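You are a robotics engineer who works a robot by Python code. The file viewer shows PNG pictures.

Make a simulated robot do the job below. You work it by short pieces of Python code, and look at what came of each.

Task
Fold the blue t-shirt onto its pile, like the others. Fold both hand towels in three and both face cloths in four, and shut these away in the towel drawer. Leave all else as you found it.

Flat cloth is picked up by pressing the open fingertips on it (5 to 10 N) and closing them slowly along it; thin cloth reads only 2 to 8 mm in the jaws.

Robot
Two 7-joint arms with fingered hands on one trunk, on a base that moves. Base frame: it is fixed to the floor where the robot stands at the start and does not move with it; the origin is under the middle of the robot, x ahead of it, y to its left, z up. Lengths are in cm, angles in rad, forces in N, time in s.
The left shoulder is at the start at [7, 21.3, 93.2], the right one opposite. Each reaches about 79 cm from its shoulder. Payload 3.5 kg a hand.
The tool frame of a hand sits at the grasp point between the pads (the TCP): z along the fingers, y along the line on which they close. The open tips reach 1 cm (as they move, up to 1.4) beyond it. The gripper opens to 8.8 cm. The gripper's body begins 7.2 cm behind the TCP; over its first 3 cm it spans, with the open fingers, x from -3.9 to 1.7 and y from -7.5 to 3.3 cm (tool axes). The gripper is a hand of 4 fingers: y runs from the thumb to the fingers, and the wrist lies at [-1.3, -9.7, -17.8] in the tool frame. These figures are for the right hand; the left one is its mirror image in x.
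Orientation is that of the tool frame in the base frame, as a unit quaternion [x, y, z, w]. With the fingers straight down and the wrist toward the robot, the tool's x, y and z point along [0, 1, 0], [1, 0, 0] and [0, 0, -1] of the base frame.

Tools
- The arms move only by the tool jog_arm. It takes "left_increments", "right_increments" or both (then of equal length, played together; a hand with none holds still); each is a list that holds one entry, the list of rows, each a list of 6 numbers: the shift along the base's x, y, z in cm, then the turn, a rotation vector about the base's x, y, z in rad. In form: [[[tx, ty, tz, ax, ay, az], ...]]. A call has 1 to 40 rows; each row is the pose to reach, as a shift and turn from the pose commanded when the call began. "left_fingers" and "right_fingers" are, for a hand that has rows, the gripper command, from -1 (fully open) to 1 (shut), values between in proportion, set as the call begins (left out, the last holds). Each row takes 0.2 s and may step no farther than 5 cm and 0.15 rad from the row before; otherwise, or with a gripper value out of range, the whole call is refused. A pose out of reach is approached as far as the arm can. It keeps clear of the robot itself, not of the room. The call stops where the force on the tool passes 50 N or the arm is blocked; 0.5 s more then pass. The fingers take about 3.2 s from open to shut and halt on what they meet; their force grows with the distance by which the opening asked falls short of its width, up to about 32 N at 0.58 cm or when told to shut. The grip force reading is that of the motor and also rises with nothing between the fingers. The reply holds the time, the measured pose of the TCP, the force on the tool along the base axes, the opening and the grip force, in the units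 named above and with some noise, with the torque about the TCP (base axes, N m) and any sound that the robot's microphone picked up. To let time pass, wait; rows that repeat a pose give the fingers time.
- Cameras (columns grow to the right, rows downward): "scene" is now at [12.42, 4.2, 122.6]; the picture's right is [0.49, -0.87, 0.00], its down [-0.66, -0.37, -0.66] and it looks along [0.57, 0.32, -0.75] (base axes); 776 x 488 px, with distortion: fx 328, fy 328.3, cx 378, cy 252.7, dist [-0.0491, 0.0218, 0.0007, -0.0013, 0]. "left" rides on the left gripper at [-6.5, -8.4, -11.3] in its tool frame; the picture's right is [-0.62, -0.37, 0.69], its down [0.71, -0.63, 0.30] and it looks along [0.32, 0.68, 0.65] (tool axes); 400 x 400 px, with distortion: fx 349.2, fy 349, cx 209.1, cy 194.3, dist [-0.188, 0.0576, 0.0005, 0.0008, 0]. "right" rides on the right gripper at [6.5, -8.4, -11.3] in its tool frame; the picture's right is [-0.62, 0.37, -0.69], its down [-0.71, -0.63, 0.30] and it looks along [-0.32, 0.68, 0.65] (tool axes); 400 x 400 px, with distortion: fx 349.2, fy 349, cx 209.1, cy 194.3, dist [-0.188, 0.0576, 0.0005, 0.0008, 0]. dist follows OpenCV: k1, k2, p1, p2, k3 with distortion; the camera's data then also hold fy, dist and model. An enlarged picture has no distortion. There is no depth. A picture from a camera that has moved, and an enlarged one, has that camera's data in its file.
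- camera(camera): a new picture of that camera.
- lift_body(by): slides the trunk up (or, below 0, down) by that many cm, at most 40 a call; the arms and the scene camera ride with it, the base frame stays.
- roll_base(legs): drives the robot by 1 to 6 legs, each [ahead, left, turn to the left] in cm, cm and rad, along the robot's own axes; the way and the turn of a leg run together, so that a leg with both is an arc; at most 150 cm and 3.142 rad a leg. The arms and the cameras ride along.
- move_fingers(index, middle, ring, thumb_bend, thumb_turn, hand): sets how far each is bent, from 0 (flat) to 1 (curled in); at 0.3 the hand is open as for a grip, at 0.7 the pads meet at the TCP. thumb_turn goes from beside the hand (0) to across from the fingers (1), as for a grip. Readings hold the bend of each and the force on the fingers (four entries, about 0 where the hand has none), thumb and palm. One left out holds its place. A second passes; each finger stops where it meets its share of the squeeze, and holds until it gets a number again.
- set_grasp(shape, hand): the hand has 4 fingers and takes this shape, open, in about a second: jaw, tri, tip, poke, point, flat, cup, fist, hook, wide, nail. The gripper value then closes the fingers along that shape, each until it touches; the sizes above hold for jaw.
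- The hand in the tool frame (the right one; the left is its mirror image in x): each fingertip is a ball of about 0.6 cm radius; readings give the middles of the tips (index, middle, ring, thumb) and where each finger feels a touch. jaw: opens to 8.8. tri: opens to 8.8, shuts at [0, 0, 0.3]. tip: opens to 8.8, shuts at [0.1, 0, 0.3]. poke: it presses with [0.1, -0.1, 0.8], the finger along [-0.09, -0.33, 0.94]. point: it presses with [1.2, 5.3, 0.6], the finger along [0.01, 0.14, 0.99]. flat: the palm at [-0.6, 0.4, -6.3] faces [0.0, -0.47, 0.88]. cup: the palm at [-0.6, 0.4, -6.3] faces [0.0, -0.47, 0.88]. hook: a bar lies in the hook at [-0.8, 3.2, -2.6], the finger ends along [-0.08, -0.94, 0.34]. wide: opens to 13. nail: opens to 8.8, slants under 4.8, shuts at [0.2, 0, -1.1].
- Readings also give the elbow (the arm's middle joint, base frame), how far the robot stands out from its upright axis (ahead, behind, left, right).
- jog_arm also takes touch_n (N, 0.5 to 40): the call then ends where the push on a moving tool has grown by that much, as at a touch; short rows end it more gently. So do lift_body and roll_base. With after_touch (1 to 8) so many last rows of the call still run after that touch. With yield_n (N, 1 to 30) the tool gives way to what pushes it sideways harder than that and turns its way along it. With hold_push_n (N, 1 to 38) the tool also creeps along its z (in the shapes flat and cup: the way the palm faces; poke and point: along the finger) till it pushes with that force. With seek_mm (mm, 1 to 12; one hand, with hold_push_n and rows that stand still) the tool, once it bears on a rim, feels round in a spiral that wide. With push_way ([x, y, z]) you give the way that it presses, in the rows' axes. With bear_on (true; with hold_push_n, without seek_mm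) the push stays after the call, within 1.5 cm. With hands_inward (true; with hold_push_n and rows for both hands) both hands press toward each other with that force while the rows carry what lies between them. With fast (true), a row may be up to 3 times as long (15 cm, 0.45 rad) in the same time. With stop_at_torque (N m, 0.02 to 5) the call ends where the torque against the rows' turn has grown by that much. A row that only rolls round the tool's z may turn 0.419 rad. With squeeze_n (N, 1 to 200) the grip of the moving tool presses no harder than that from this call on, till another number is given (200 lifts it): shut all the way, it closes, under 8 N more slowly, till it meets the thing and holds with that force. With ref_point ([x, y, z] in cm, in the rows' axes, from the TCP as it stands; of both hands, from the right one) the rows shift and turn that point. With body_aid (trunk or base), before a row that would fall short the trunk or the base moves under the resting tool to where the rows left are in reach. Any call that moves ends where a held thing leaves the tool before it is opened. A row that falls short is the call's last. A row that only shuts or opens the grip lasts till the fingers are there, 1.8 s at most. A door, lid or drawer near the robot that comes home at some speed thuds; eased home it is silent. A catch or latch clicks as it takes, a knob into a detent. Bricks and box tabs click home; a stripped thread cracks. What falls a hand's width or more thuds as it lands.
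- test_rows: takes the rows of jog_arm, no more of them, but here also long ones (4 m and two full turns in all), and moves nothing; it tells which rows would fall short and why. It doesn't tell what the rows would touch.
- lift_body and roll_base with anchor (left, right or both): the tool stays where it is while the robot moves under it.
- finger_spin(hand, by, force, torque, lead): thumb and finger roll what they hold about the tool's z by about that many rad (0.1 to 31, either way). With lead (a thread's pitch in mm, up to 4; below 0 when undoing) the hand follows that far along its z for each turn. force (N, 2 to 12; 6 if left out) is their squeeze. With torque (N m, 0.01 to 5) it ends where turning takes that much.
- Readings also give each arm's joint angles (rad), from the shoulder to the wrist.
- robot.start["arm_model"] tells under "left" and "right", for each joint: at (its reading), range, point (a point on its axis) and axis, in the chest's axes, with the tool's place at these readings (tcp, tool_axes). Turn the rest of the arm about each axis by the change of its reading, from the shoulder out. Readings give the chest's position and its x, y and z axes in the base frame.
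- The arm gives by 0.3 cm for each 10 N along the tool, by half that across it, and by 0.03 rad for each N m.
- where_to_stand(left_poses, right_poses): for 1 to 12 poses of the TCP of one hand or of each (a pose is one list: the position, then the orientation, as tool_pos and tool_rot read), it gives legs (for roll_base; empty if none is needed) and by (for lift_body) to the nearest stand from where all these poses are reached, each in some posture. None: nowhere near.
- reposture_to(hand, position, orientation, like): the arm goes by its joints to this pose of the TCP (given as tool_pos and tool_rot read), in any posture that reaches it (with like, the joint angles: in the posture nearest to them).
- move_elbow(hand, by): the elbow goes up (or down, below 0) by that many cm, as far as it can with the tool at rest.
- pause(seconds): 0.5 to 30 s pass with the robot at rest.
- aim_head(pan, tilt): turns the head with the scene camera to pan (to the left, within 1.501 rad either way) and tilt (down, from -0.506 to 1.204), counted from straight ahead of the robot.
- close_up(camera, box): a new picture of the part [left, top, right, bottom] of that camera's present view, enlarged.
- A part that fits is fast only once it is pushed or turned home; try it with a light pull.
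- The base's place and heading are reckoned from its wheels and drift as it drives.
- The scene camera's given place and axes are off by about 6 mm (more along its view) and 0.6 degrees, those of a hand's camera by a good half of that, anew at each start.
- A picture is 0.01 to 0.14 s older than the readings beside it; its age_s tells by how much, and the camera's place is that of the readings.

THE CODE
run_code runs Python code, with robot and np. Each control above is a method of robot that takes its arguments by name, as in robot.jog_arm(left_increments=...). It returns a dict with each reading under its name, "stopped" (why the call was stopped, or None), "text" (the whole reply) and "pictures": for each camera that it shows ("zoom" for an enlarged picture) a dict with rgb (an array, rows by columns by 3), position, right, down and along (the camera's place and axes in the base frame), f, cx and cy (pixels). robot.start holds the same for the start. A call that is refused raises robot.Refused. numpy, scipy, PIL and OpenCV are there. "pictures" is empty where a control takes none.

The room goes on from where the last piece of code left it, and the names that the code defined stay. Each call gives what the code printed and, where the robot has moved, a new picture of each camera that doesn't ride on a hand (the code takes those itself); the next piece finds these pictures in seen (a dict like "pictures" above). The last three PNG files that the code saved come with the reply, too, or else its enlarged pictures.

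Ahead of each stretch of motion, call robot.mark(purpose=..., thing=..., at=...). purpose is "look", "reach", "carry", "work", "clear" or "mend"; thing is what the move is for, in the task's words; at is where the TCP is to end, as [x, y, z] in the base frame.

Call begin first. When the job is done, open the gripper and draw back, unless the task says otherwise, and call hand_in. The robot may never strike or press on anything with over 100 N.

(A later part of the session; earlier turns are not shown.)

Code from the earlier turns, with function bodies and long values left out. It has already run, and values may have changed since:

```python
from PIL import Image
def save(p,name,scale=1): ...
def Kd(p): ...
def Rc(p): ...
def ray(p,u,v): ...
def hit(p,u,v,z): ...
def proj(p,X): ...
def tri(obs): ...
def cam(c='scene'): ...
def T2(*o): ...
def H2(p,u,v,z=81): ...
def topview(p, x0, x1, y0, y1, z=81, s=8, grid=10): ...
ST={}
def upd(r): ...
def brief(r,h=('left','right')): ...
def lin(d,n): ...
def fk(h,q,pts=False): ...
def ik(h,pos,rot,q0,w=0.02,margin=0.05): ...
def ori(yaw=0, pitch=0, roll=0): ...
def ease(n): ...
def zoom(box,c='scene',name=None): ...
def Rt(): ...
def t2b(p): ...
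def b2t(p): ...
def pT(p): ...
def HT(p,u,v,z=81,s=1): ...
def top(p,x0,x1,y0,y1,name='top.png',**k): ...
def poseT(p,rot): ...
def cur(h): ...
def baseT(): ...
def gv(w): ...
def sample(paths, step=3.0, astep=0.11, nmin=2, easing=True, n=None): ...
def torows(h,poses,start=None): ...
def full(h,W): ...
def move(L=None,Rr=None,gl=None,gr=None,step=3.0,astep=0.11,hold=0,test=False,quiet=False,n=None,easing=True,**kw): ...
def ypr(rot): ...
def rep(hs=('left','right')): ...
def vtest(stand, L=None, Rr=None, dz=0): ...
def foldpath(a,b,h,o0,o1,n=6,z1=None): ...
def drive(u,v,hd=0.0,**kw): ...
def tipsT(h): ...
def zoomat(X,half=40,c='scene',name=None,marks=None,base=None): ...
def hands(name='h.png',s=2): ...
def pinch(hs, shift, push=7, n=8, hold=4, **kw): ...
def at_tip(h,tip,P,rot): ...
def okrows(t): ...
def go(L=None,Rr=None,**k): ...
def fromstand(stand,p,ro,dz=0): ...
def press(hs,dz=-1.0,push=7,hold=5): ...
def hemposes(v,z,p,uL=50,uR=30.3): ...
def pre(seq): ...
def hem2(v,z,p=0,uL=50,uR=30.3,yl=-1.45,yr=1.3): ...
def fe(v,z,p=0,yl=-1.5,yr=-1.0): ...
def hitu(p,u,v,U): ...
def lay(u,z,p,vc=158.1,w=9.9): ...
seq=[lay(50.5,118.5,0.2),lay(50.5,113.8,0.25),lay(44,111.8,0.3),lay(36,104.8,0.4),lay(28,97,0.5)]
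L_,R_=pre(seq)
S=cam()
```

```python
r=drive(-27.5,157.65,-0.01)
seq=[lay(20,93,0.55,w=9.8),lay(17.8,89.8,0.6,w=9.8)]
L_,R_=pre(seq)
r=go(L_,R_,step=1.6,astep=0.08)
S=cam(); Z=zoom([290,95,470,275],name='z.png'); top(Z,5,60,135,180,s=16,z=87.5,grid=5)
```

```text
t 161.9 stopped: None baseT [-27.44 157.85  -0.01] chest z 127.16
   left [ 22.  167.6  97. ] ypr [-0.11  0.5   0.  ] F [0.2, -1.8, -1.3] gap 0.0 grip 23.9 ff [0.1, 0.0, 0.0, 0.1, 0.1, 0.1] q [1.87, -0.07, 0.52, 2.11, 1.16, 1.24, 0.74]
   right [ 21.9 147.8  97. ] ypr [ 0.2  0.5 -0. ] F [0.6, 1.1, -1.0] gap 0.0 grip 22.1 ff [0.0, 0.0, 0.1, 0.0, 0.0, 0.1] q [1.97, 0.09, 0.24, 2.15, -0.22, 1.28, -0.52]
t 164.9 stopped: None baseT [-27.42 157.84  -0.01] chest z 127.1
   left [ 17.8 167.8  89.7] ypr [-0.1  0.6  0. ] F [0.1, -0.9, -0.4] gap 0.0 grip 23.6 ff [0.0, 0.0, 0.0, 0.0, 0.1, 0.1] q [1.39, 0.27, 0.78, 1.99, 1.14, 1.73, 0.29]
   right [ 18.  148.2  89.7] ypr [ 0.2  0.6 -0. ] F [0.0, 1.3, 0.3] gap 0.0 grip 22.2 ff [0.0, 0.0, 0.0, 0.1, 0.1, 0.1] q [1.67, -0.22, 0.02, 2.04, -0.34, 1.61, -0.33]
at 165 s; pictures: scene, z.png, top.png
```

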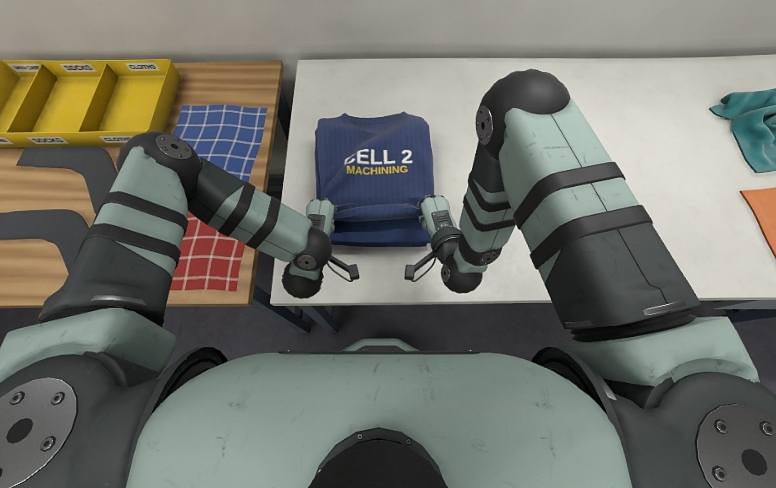

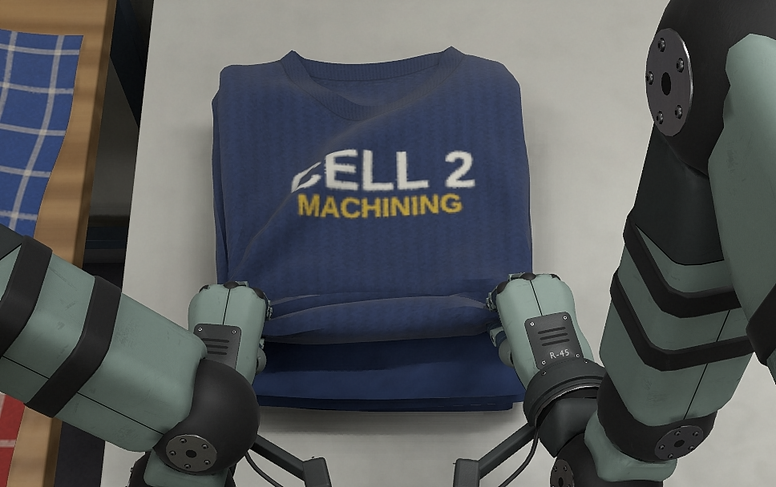

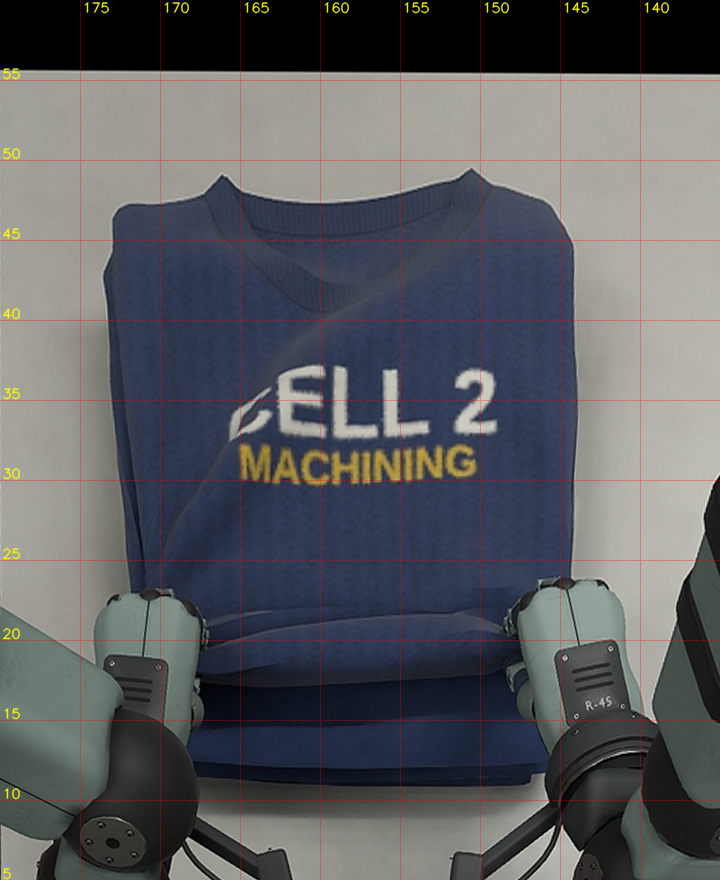

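```python
L_,R_=pre([lay(15.9,88.4,0.58,vc=158.0,w=9.8)])
r=go(L_,R_,n=4)
Z=zoom([290,95,470,275],name='z0.png')
robot.mark(purpose='clear',thing='blue t-shirt',at=list(t2b([12,168,92])))
L_,R_=pre([lay(14.6,88.6,0.5,vc=158.0,w=9.8),lay(12.6,89.0,0.35,vc=158.0,w=9.8)])
r=go(L_,R_,n=8,easing=False,gl=gv(4.0),gr=gv(4.0),hold=1)
HL,HR=hands('h2.png')
Z=zoom([290,95,470,275],name='z.png')
```

```text
t 166.2 stopped: None baseT [-27.42 157.84  -0.01] chest z 127.1
   left [ 15.9 167.8  88.5] ypr [-0.1   0.58  0.  ] F [1.8, -1.0, 0.8] gap 0.0 grip 24.0 ff [0.0, 0.1, 0.0, 0.1, 0.0, 0.1] q [1.33, 0.28, 0.79, 2.0, 1.12, 1.78, 0.24]
   right [ 15.9 148.2  88.4] ypr [ 0.2   0.59 -0.  ] F [1.3, 1.0, 1.2] gap 0.0 grip 22.0 ff [0.0, 0.0, 0.0, 0.0, 0.0, 0.0] q [1.62, -0.24, 0.01, 2.05, -0.33, 1.67, -0.31]
t 168.6 stopped: None baseT [-27.42 157.84  -0.01] chest z 127.1
   left [ 12.6 167.8  89. ] ypr [-0.1   0.35 -0.  ] F [-0.2, 0.0, -0.5] gap 4.1 grip 0.1 ff [0.0, 0.0, 0.0, 0.0, 0.1, 0.0] q [1.33, 0.43, 0.96, 2.17, 1.12, 1.57, 0.04]
   right [ 12.5 148.1  89. ] ypr [0.19 0.34 0.  ] F [0.4, 0.0, 0.2] gap 4.02 grip 0.0 ff [0.0, 0.0, 0.0, 0.0, 0.1, 0.0] q [1.72, -0.01, 0.19, 2.21, -0.31, 1.46, -0.56]
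at 170 s; pictures: scene, z0.png, h2.png, z.png
```

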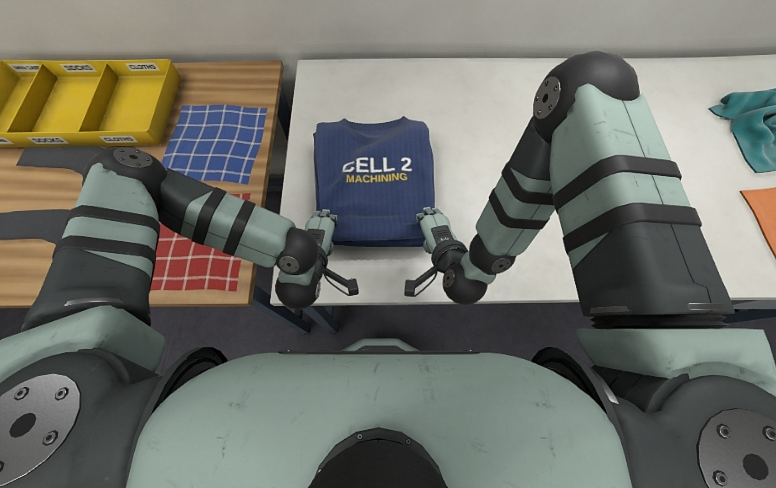

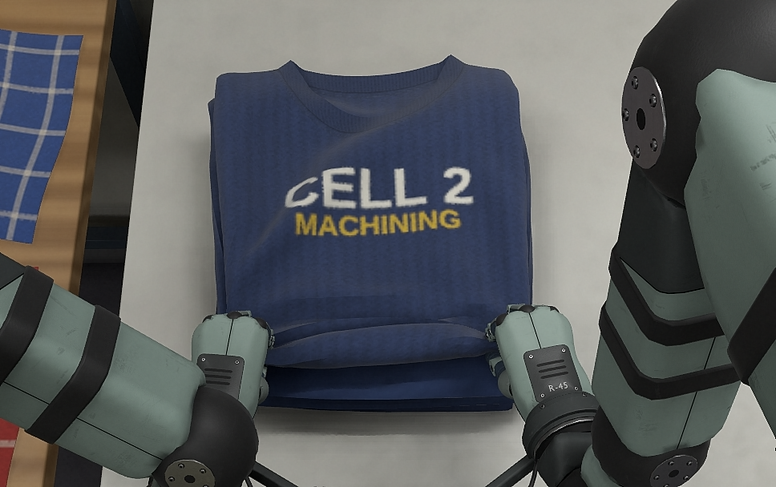

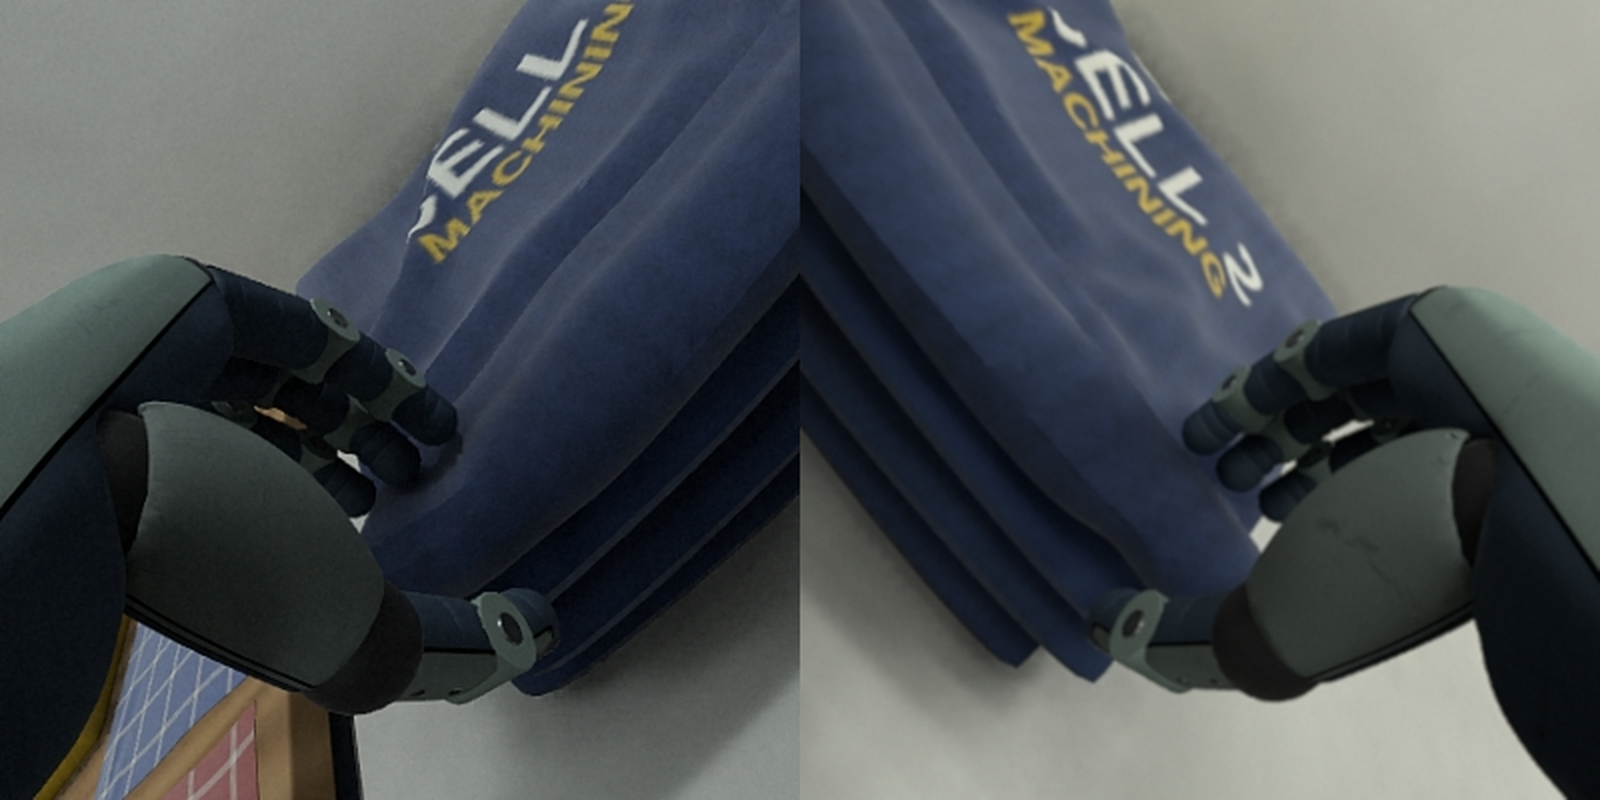

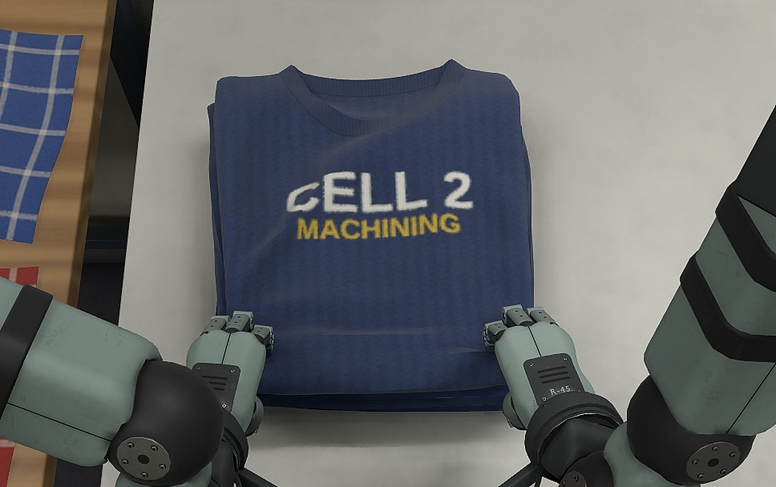

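```python
Lw=[([11,170,93],ori(-0.1,0.25)),([17,186,100],ori(0,0.05))]
Rw=[([11,146,93],ori(0.2,0.25)),([17,124,100],ori(0.1,0.05))]
r=go(Lw,Rw,step=3.5)
S=cam(); Z=zoom([290,95,470,275],name='z.png'); top(Z,5,60,135,180,s=16,z=88,grid=5)
HL,HR=hands('h2.png')
```

```text
NOT MOVED 10 rows: ['left hand would fall short: row 6, 7, 8, 9, 10 (row 6: joint 4, 5, 7 at its end (1 is at the shoulder); short by 1.0 cm and 0.035 rad; another posture of the arm reaches the last pose; with body_aid the robot looks for a place from which the rows are in reach)']

Traceback (most recent call last):
  File "code59", line 4, in <module>
    r=go(Lw,Rw,step=3.5)
  File "code28", line 8, in go
    if not okrows(t): print('NOT MOVED',buf.getvalue()); raise RuntimeError('rows short')
                                                         ^^^^^^^^^^^^^^^^^^^^^^^^^^^^^^^^
RuntimeError: rows short
at 170 s; pictures: scene
```

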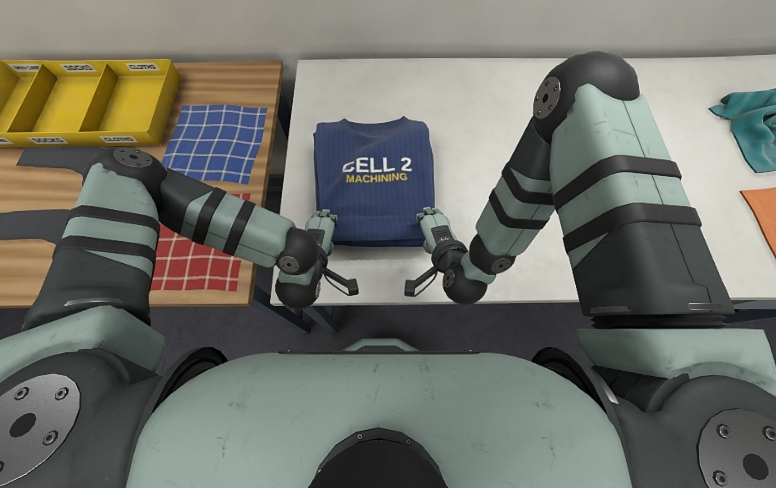

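```python
for uu,vv,yy in((24,186,-0.4),(28,186,-0.4),(28,184,0),(22,182,-0.6)):
    Lw=[([12,168,94],ori(-0.1,0.2)),([uu-3,174,98],ori(yy/2,0.05)),([uu,vv,100],ori(yy,0.0))]
    Rw=[([12,148,94],ori(0.2,0.2)),([20,140,98],ori(0.3,0.05)),([24,128,100],ori(0.4,0.0))]
    move(Lw,Rw,test=True,step=3.5)
```

```text
11 rows: ['left hand would fall short: row 5, 6, 7, 8, 9, 10, 11 (row 5: joint 3, 7 at its end (1 is at the shoulder); short by 3.1 cm and 0.035 rad; another posture of the arm reaches the last pose; with body_aid the robot looks for a place from which the rows are in reach)']
12 rows: ['left hand would fall short: row 5, 6, 7, 8, 9, 10, 11, 12 (row 5: joint 3, 7 at its end (1 is at the shoulder); short by 2.1 cm and 0.017 rad; another posture of the arm reaches the last pose; with body_aid the robot looks for a place from which the rows are in reach)']
12 rows: ['left hand would fall short: row 6, 7, 8, 9, 10, 11, 12 (row 6: joint 3, 7 at its end (1 is at the shoulder); short by 2.3 cm and 0.017 rad; another posture of the arm reaches the last pose; with body_aid the robot looks for a place from which the rows are in reach)']
11 rows: ['left hand would fall short: row 5, 6, 7, 8, 9, 10, 11 (row 5: joint 3, 7 at its end (1 is at the shoulder); short by 3.5 cm and 0.07 rad; another posture of the arm reaches the last pose; with body_aid the robot looks for a place from which the rows are in reach)']
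at 170 s; pictures: scene
```

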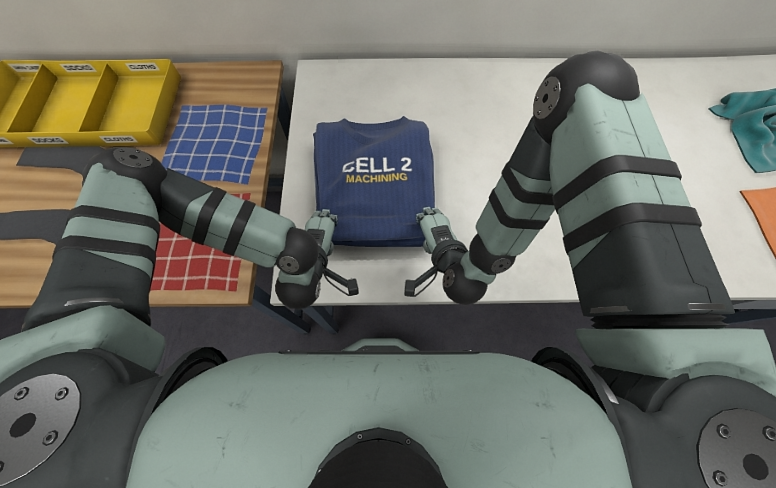

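```python
def chestpose(p,ro):
    C=np.array(ST['chest position']); A=np.array(ST['chest axes']).T
    return A.T@(t2b(p)-C),A.T@Rt()@ro
q=np.array(ST['left_joint angles'])
for p,ro in [([12,168,94],ori(-0.1,0.2)),([21,174,98],ori(-0.2,0.05)),([24,180,99],ori(-0.3,0.0)),([24,186,100],ori(-0.4,0.0))]:
    q,e=ik('left',*chestpose(p,ro),q,w=0.3); print(q,round(e,2),fk('left',q,True)[2][3])
for Lw in ([([12,168,96],ori(-0.1,0.2))],[([16,168,97],ori(-0.1,0.1))],[([14,168,95],ori(-0.1,0.1)),([26,169,99],ori(-0.1,0.0))],[([12,168,96],ori(-0.3,0.2)),([20,176,99],ori(-0.9,0.1))],[([12,168,96],ori(-0.1,0.2)),([24,170,99],ori(-0.2,0.1)),([32,182,100],ori(-0.3,0.1))]):
    move(Lw,None,test=True,step=3.5)
```

```text
[1.78 0.01 0.69 2.34 1.42 1.09 0.89] 0.07 [36.14 19.6   4.02]
[ 2.06  0.63  0.63  2.13  0.5   0.59 -0.54] 0.03 [29.76 37.15  9.85]
[ 2.13  0.79  0.54  1.97  0.39  0.29 -0.87] 0.0 [26.54 41.06  9.71]
[ 2.23  0.96  0.45  1.9   0.34  0.09 -1.15] 0.0 [22.62 44.54  9.11]
3 rows: ['every row is in reach']
4 rows: ['every row is in reach']
8 rows: ['left hand would fall short: row 6, 7, 8 (row 6: joint 3, 7 at its end (1 is at the shoulder); short by 1.0 cm and 0.017 rad; another posture of the arm reaches the last pose; with body_aid the robot looks for a place from which the rows are in reach)']
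10 rows: ['every row is in reach']
12 rows: ['left hand would fall short: row 6, 7, 8, 9, 10, 11, 12 (row 6: joint 3, 7 at its end (1 is at the shoulder); short by 4.1 cm and 0.035 rad; another posture of the arm reaches the last pose; with body_aid the robot looks for a place from which the rows are in reach)']
at 170 s; pictures: scene
```

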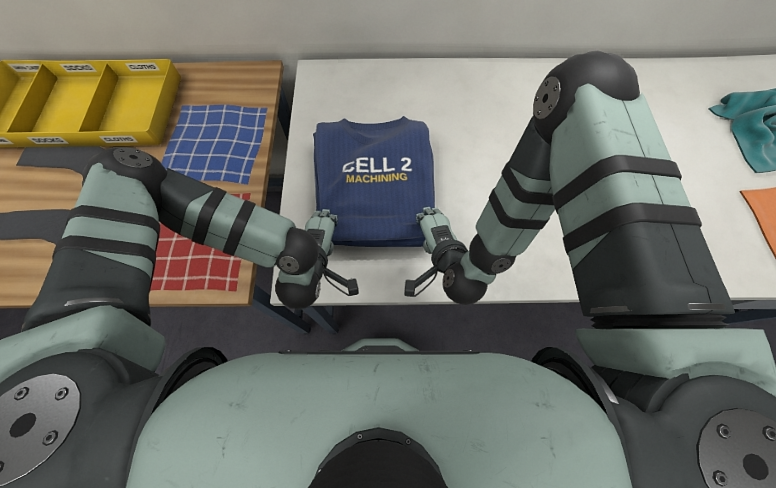

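```python
Lw=[([12,168,96],ori(-0.3,0.2)),([20,176,99],ori(-0.9,0.1)),([21,186,100],ori(-0.9,0.05))]
Rw=[([12,148,96],ori(0.35,0.2)),([20,139,99],ori(0.7,0.1)),([21,128,100],ori(0.7,0.05))]
r=go(Lw,Rw,step=3.5)
S=cam(); Z=zoom([290,95,470,275],name='z.png'); top(Z,5,60,135,180,s=16,z=88,grid=5)
HL,HR=hands('h2.png')
```

```text
t 173.9 stopped: None baseT [-27.42 157.84  -0.01] chest z 127.19
   left [ 21.  185.9  99.9] ypr [-0.91  0.05  0.  ] F [-0.3, -0.2, -0.1] gap 4.08 grip 0.1 ff [0.1, 0.0, 0.0, 0.1, 0.0, 0.0] q [2.3, 0.53, -0.26, 1.82, -0.58, -0.24, -1.3]
   right [ 21.  128.1 100. ] ypr [ 0.71  0.06 -0.  ] F [0.0, 0.0, 0.2] gap 4.02 grip 0.1 ff [0.0, 0.1, 0.0, 0.1, 0.0, 0.0] q [2.38, 0.76, -0.06, 1.9, -0.21, -0.14, -1.32]
at 174 s; pictures: scene, z.png, top.png, h2.png
```

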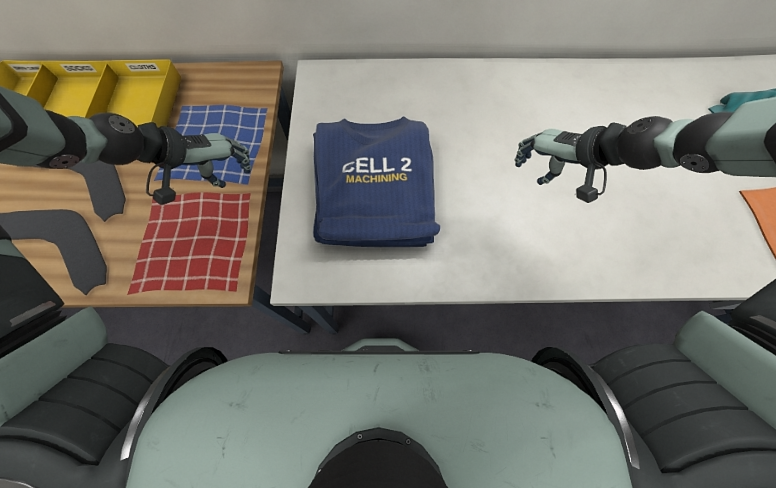

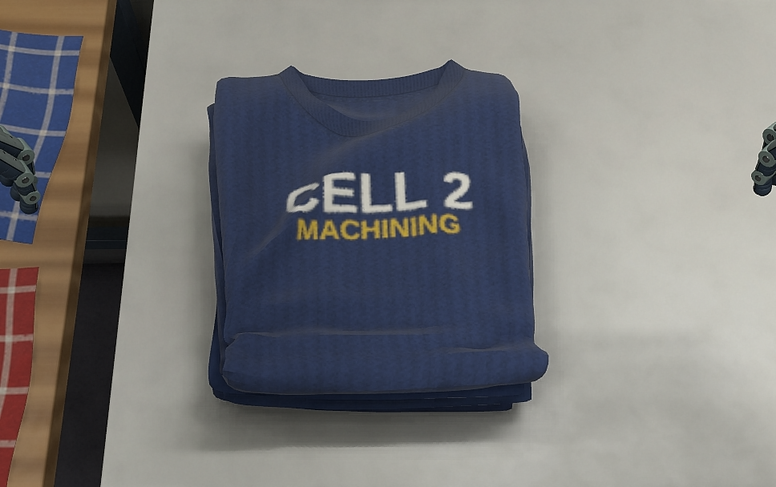

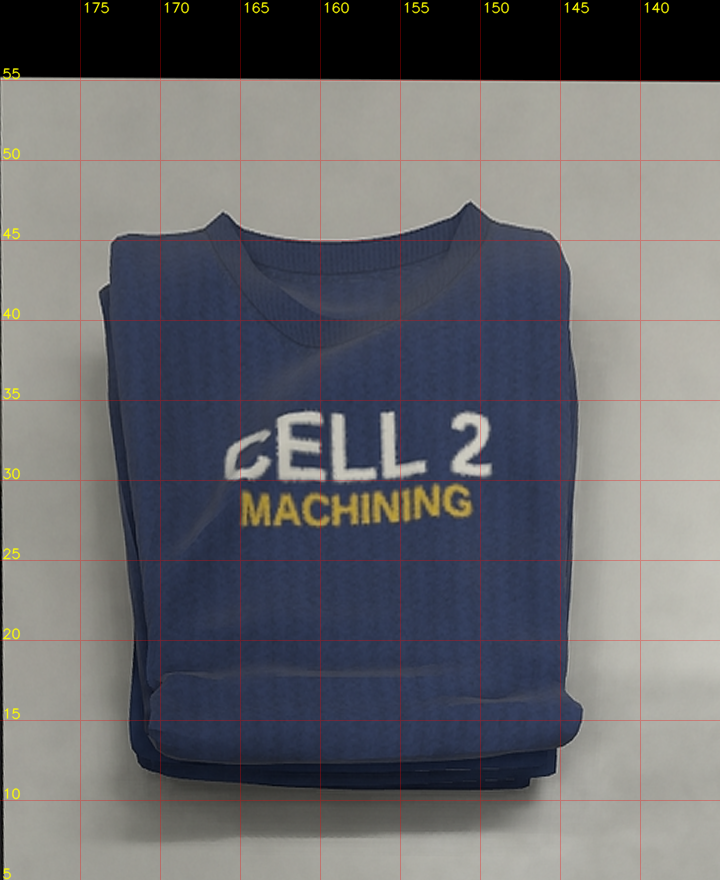

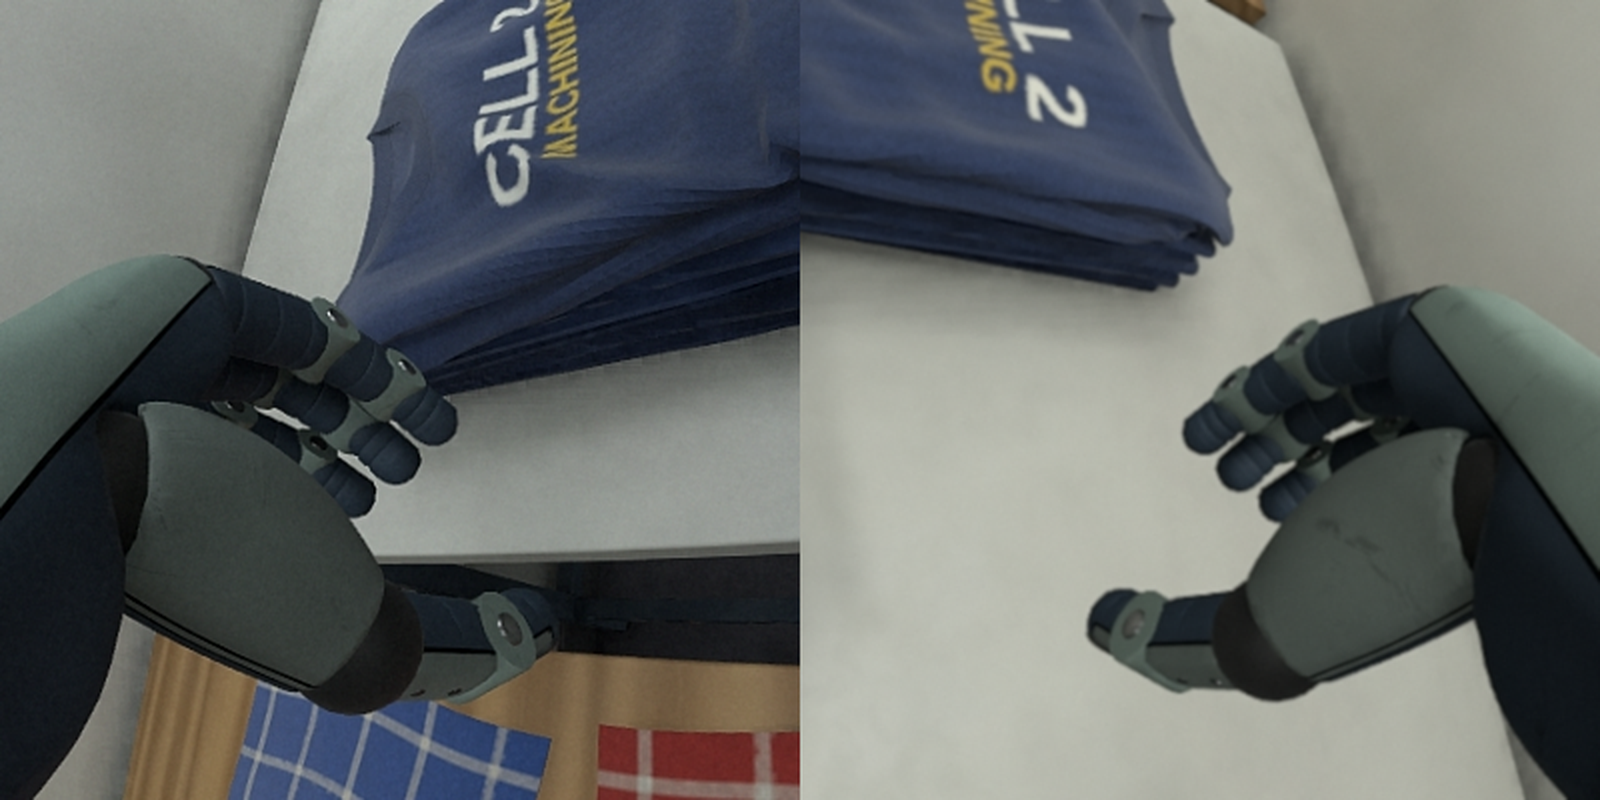

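```python
ZL=robot.close_up(camera='left',box=[160,0,400,200])['pictures']['zoom']; save(ZL,'zl.png',2)
ZR=robot.close_up(camera='right',box=[0,0,240,170])['pictures']['zoom']; save(ZR,'zr.png',2)
ims=[]
for z in (87,88,89,90):
    a=topview(pT(Z),22,42,145,172,z=z,s=12,grid=0); b=topview(pT(HL),22,42,145,172,z=z,s=12,grid=0)
    ims.append(np.stack([a.mean(2),b.mean(2),b.mean(2)],-1).astype('u1'))
Image.fromarray(np.vstack([np.hstack(ims[:2]),np.hstack(ims[2:])])).resize((1296,960)).save('st.png')
```

```text
at 174 s; pictures: zl.png, zr.png, st.png
```

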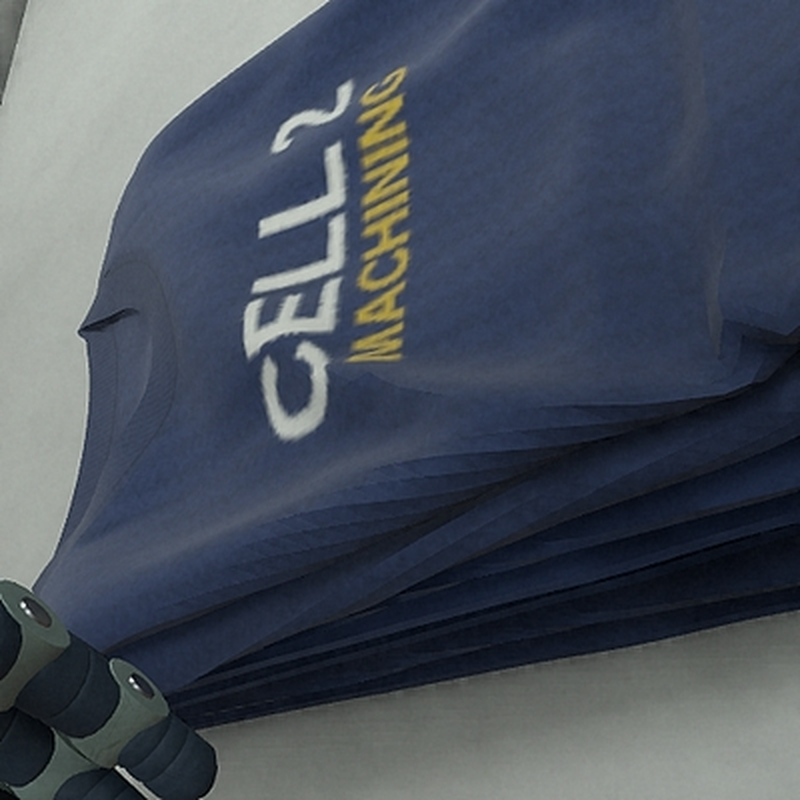

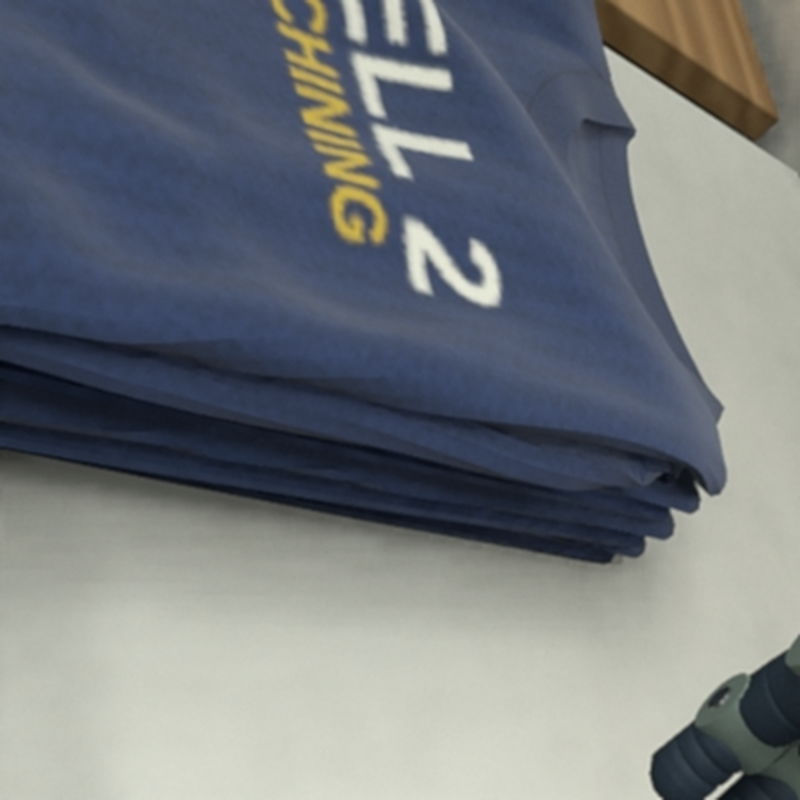

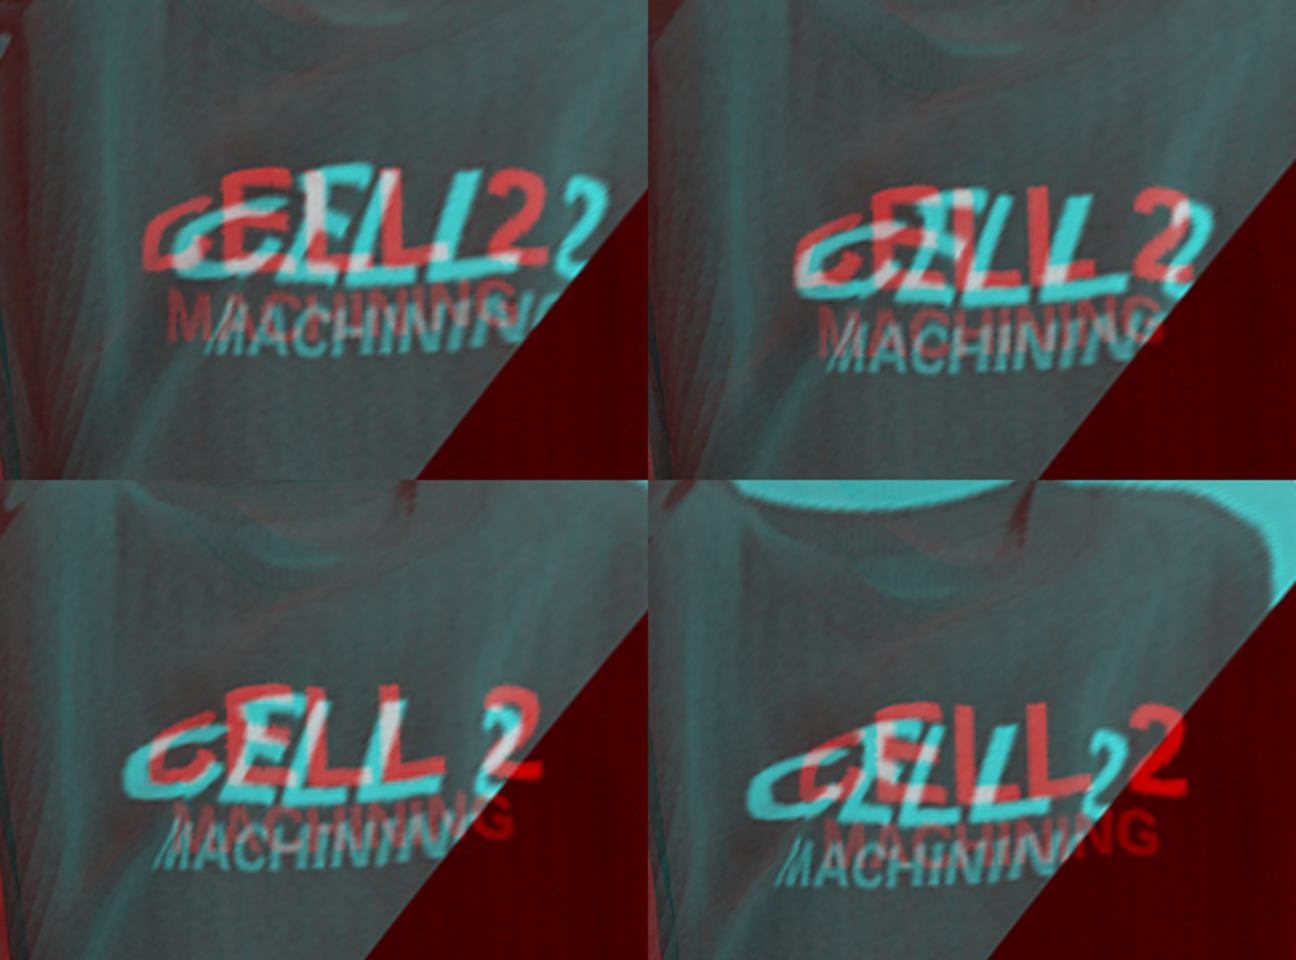

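```python
robot.mark(purpose='reach',thing='hand towels',at=list(t2b([38,53,82])))
r=drive(-20,44,0)
S=cam(); save(S,'s.png',2); top(S,-10,85,-10,100,s=11,z=80.3,grid=5)
```

```text
t 180.2 stopped: None baseT [-22.26  43.32  -0.  ] chest z 127.17
   left [ 26.4  71.1 100. ] ypr [-0.9   0.05  0.  ] F [-0.1, 0.0, 0.1] gap 4.08 grip 0.0 ff [0.0, 0.0, 0.0, 0.0, 0.0, 0.0] q [2.3, 0.52, -0.26, 1.83, -0.58, -0.24, -1.29]
   right [ 26.5  13.3 100. ] ypr [0.71 0.05 0.  ] F [-0.5, -0.1, 0.2] gap 4.02 grip 0.1 ff [0.1, 0.1, 0.0, 0.0, 0.0, 0.1] q [2.38, 0.76, -0.05, 1.9, -0.21, -0.15, -1.32]
at 180 s; pictures: scene, s.png, top.png
```

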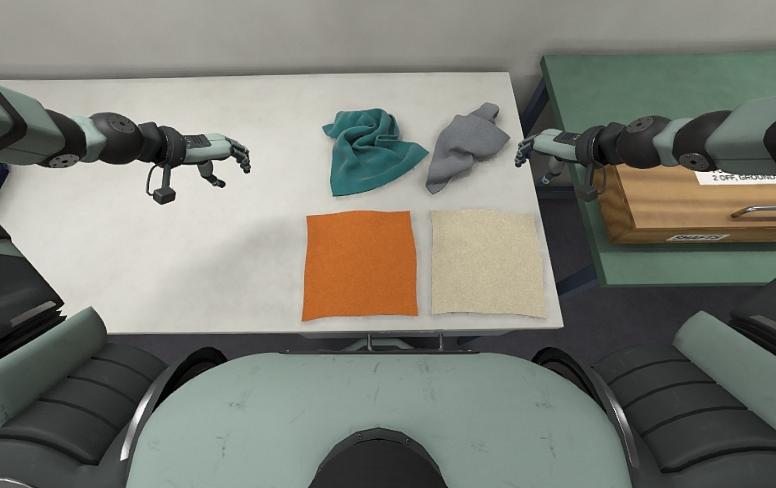

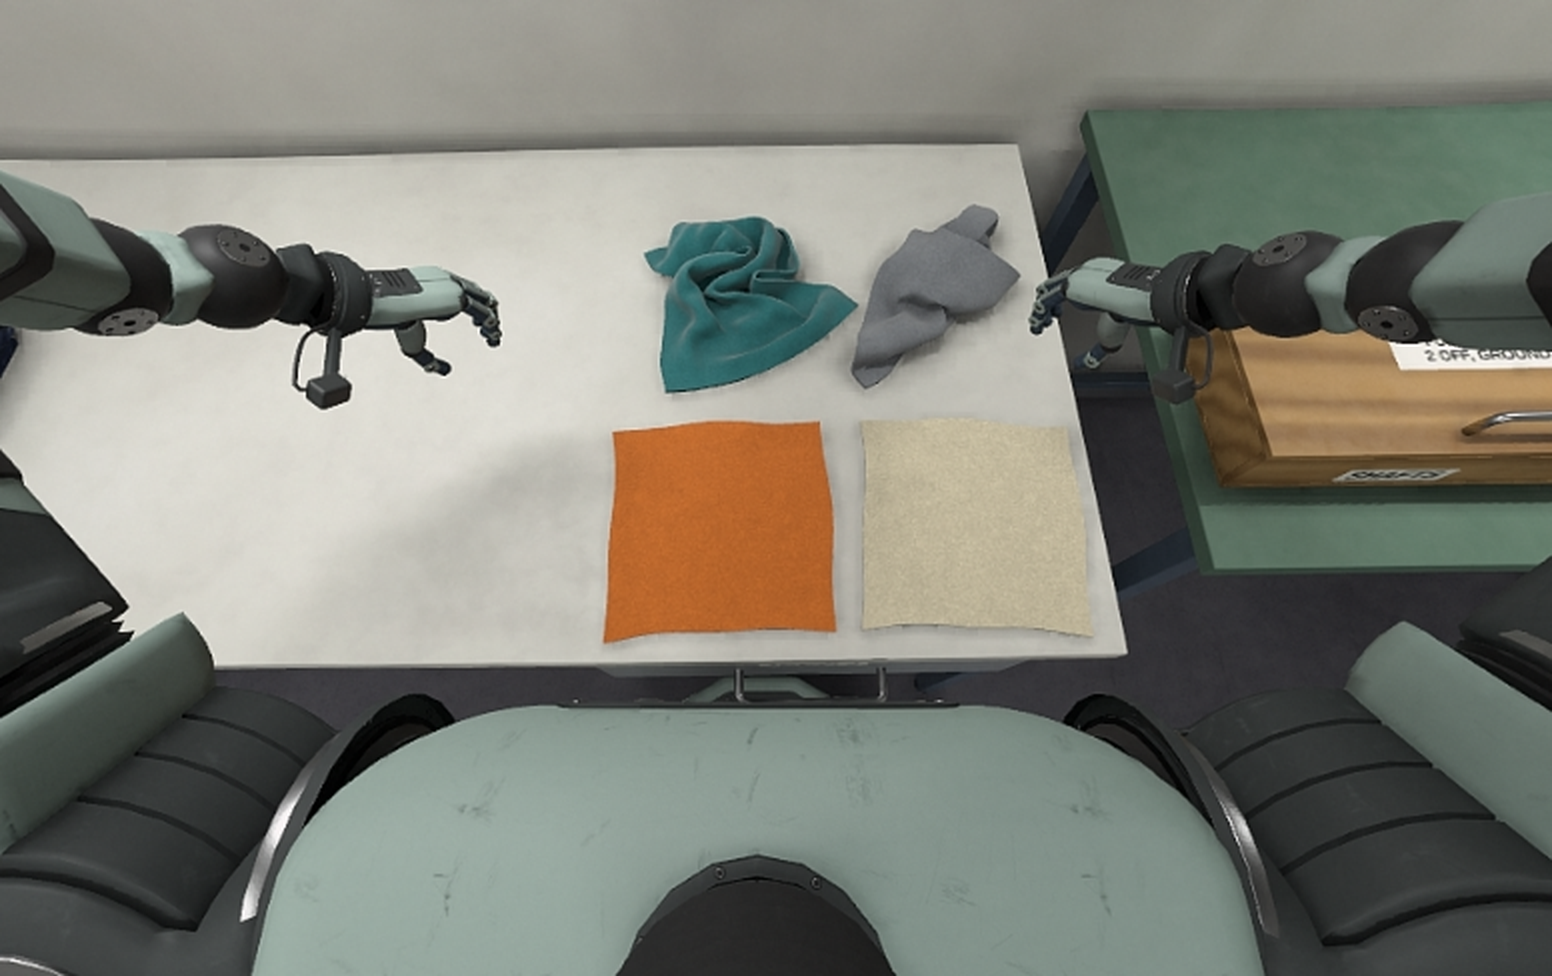

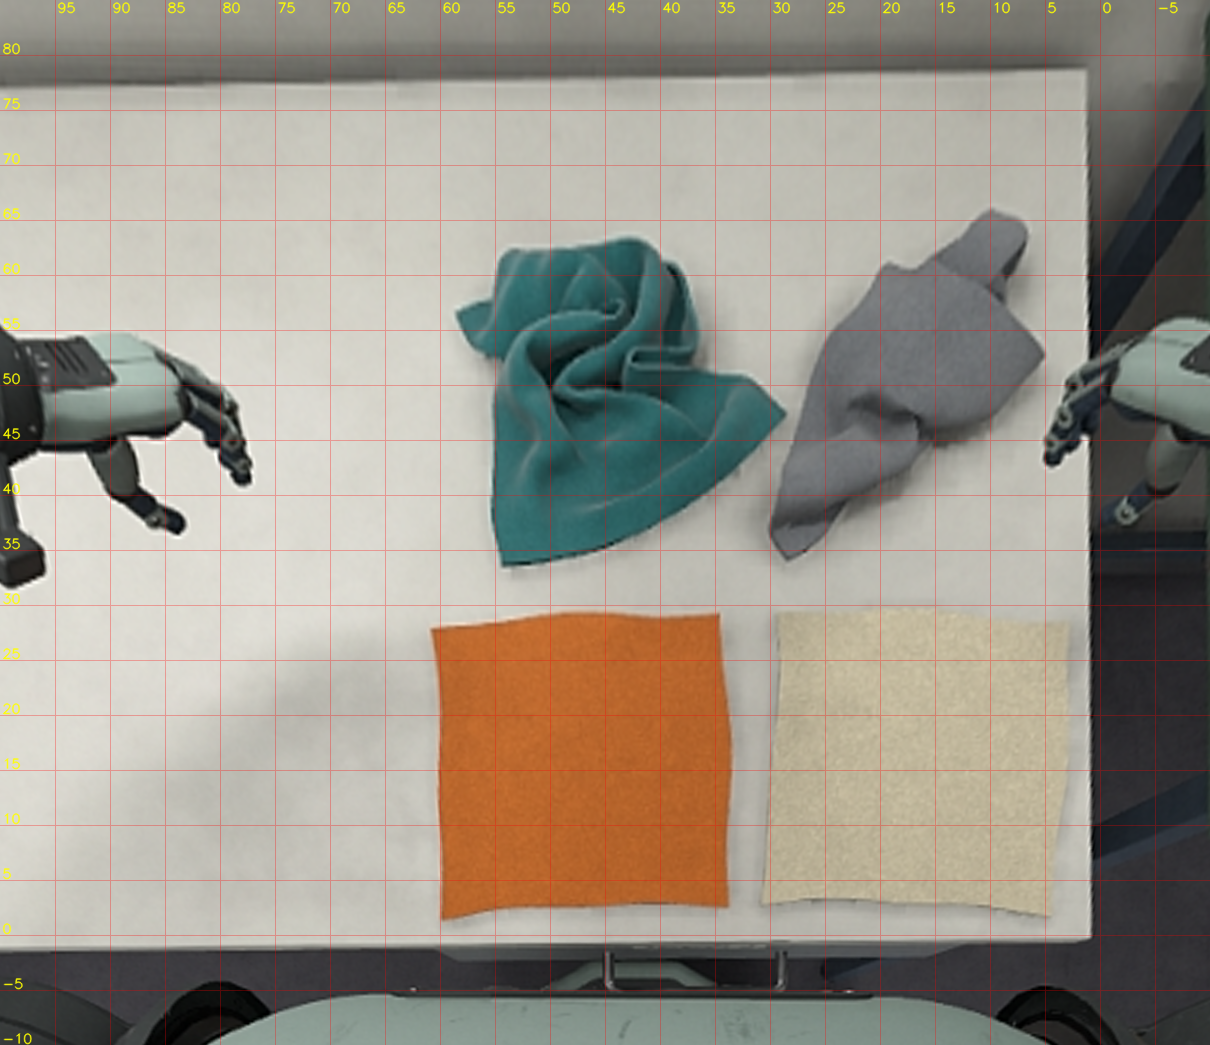

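```python
ZA=zoom([305,98,445,205],name='z1.png'); ZB=zoom([400,92,540,202],name='z2.png')
save(ZA,'z1.png',2); save(ZB,'z2.png',2)
HL,HR=hands('h2.png')
```

```text
at 180 s; pictures: z1.png, z2.png, h2.png
```

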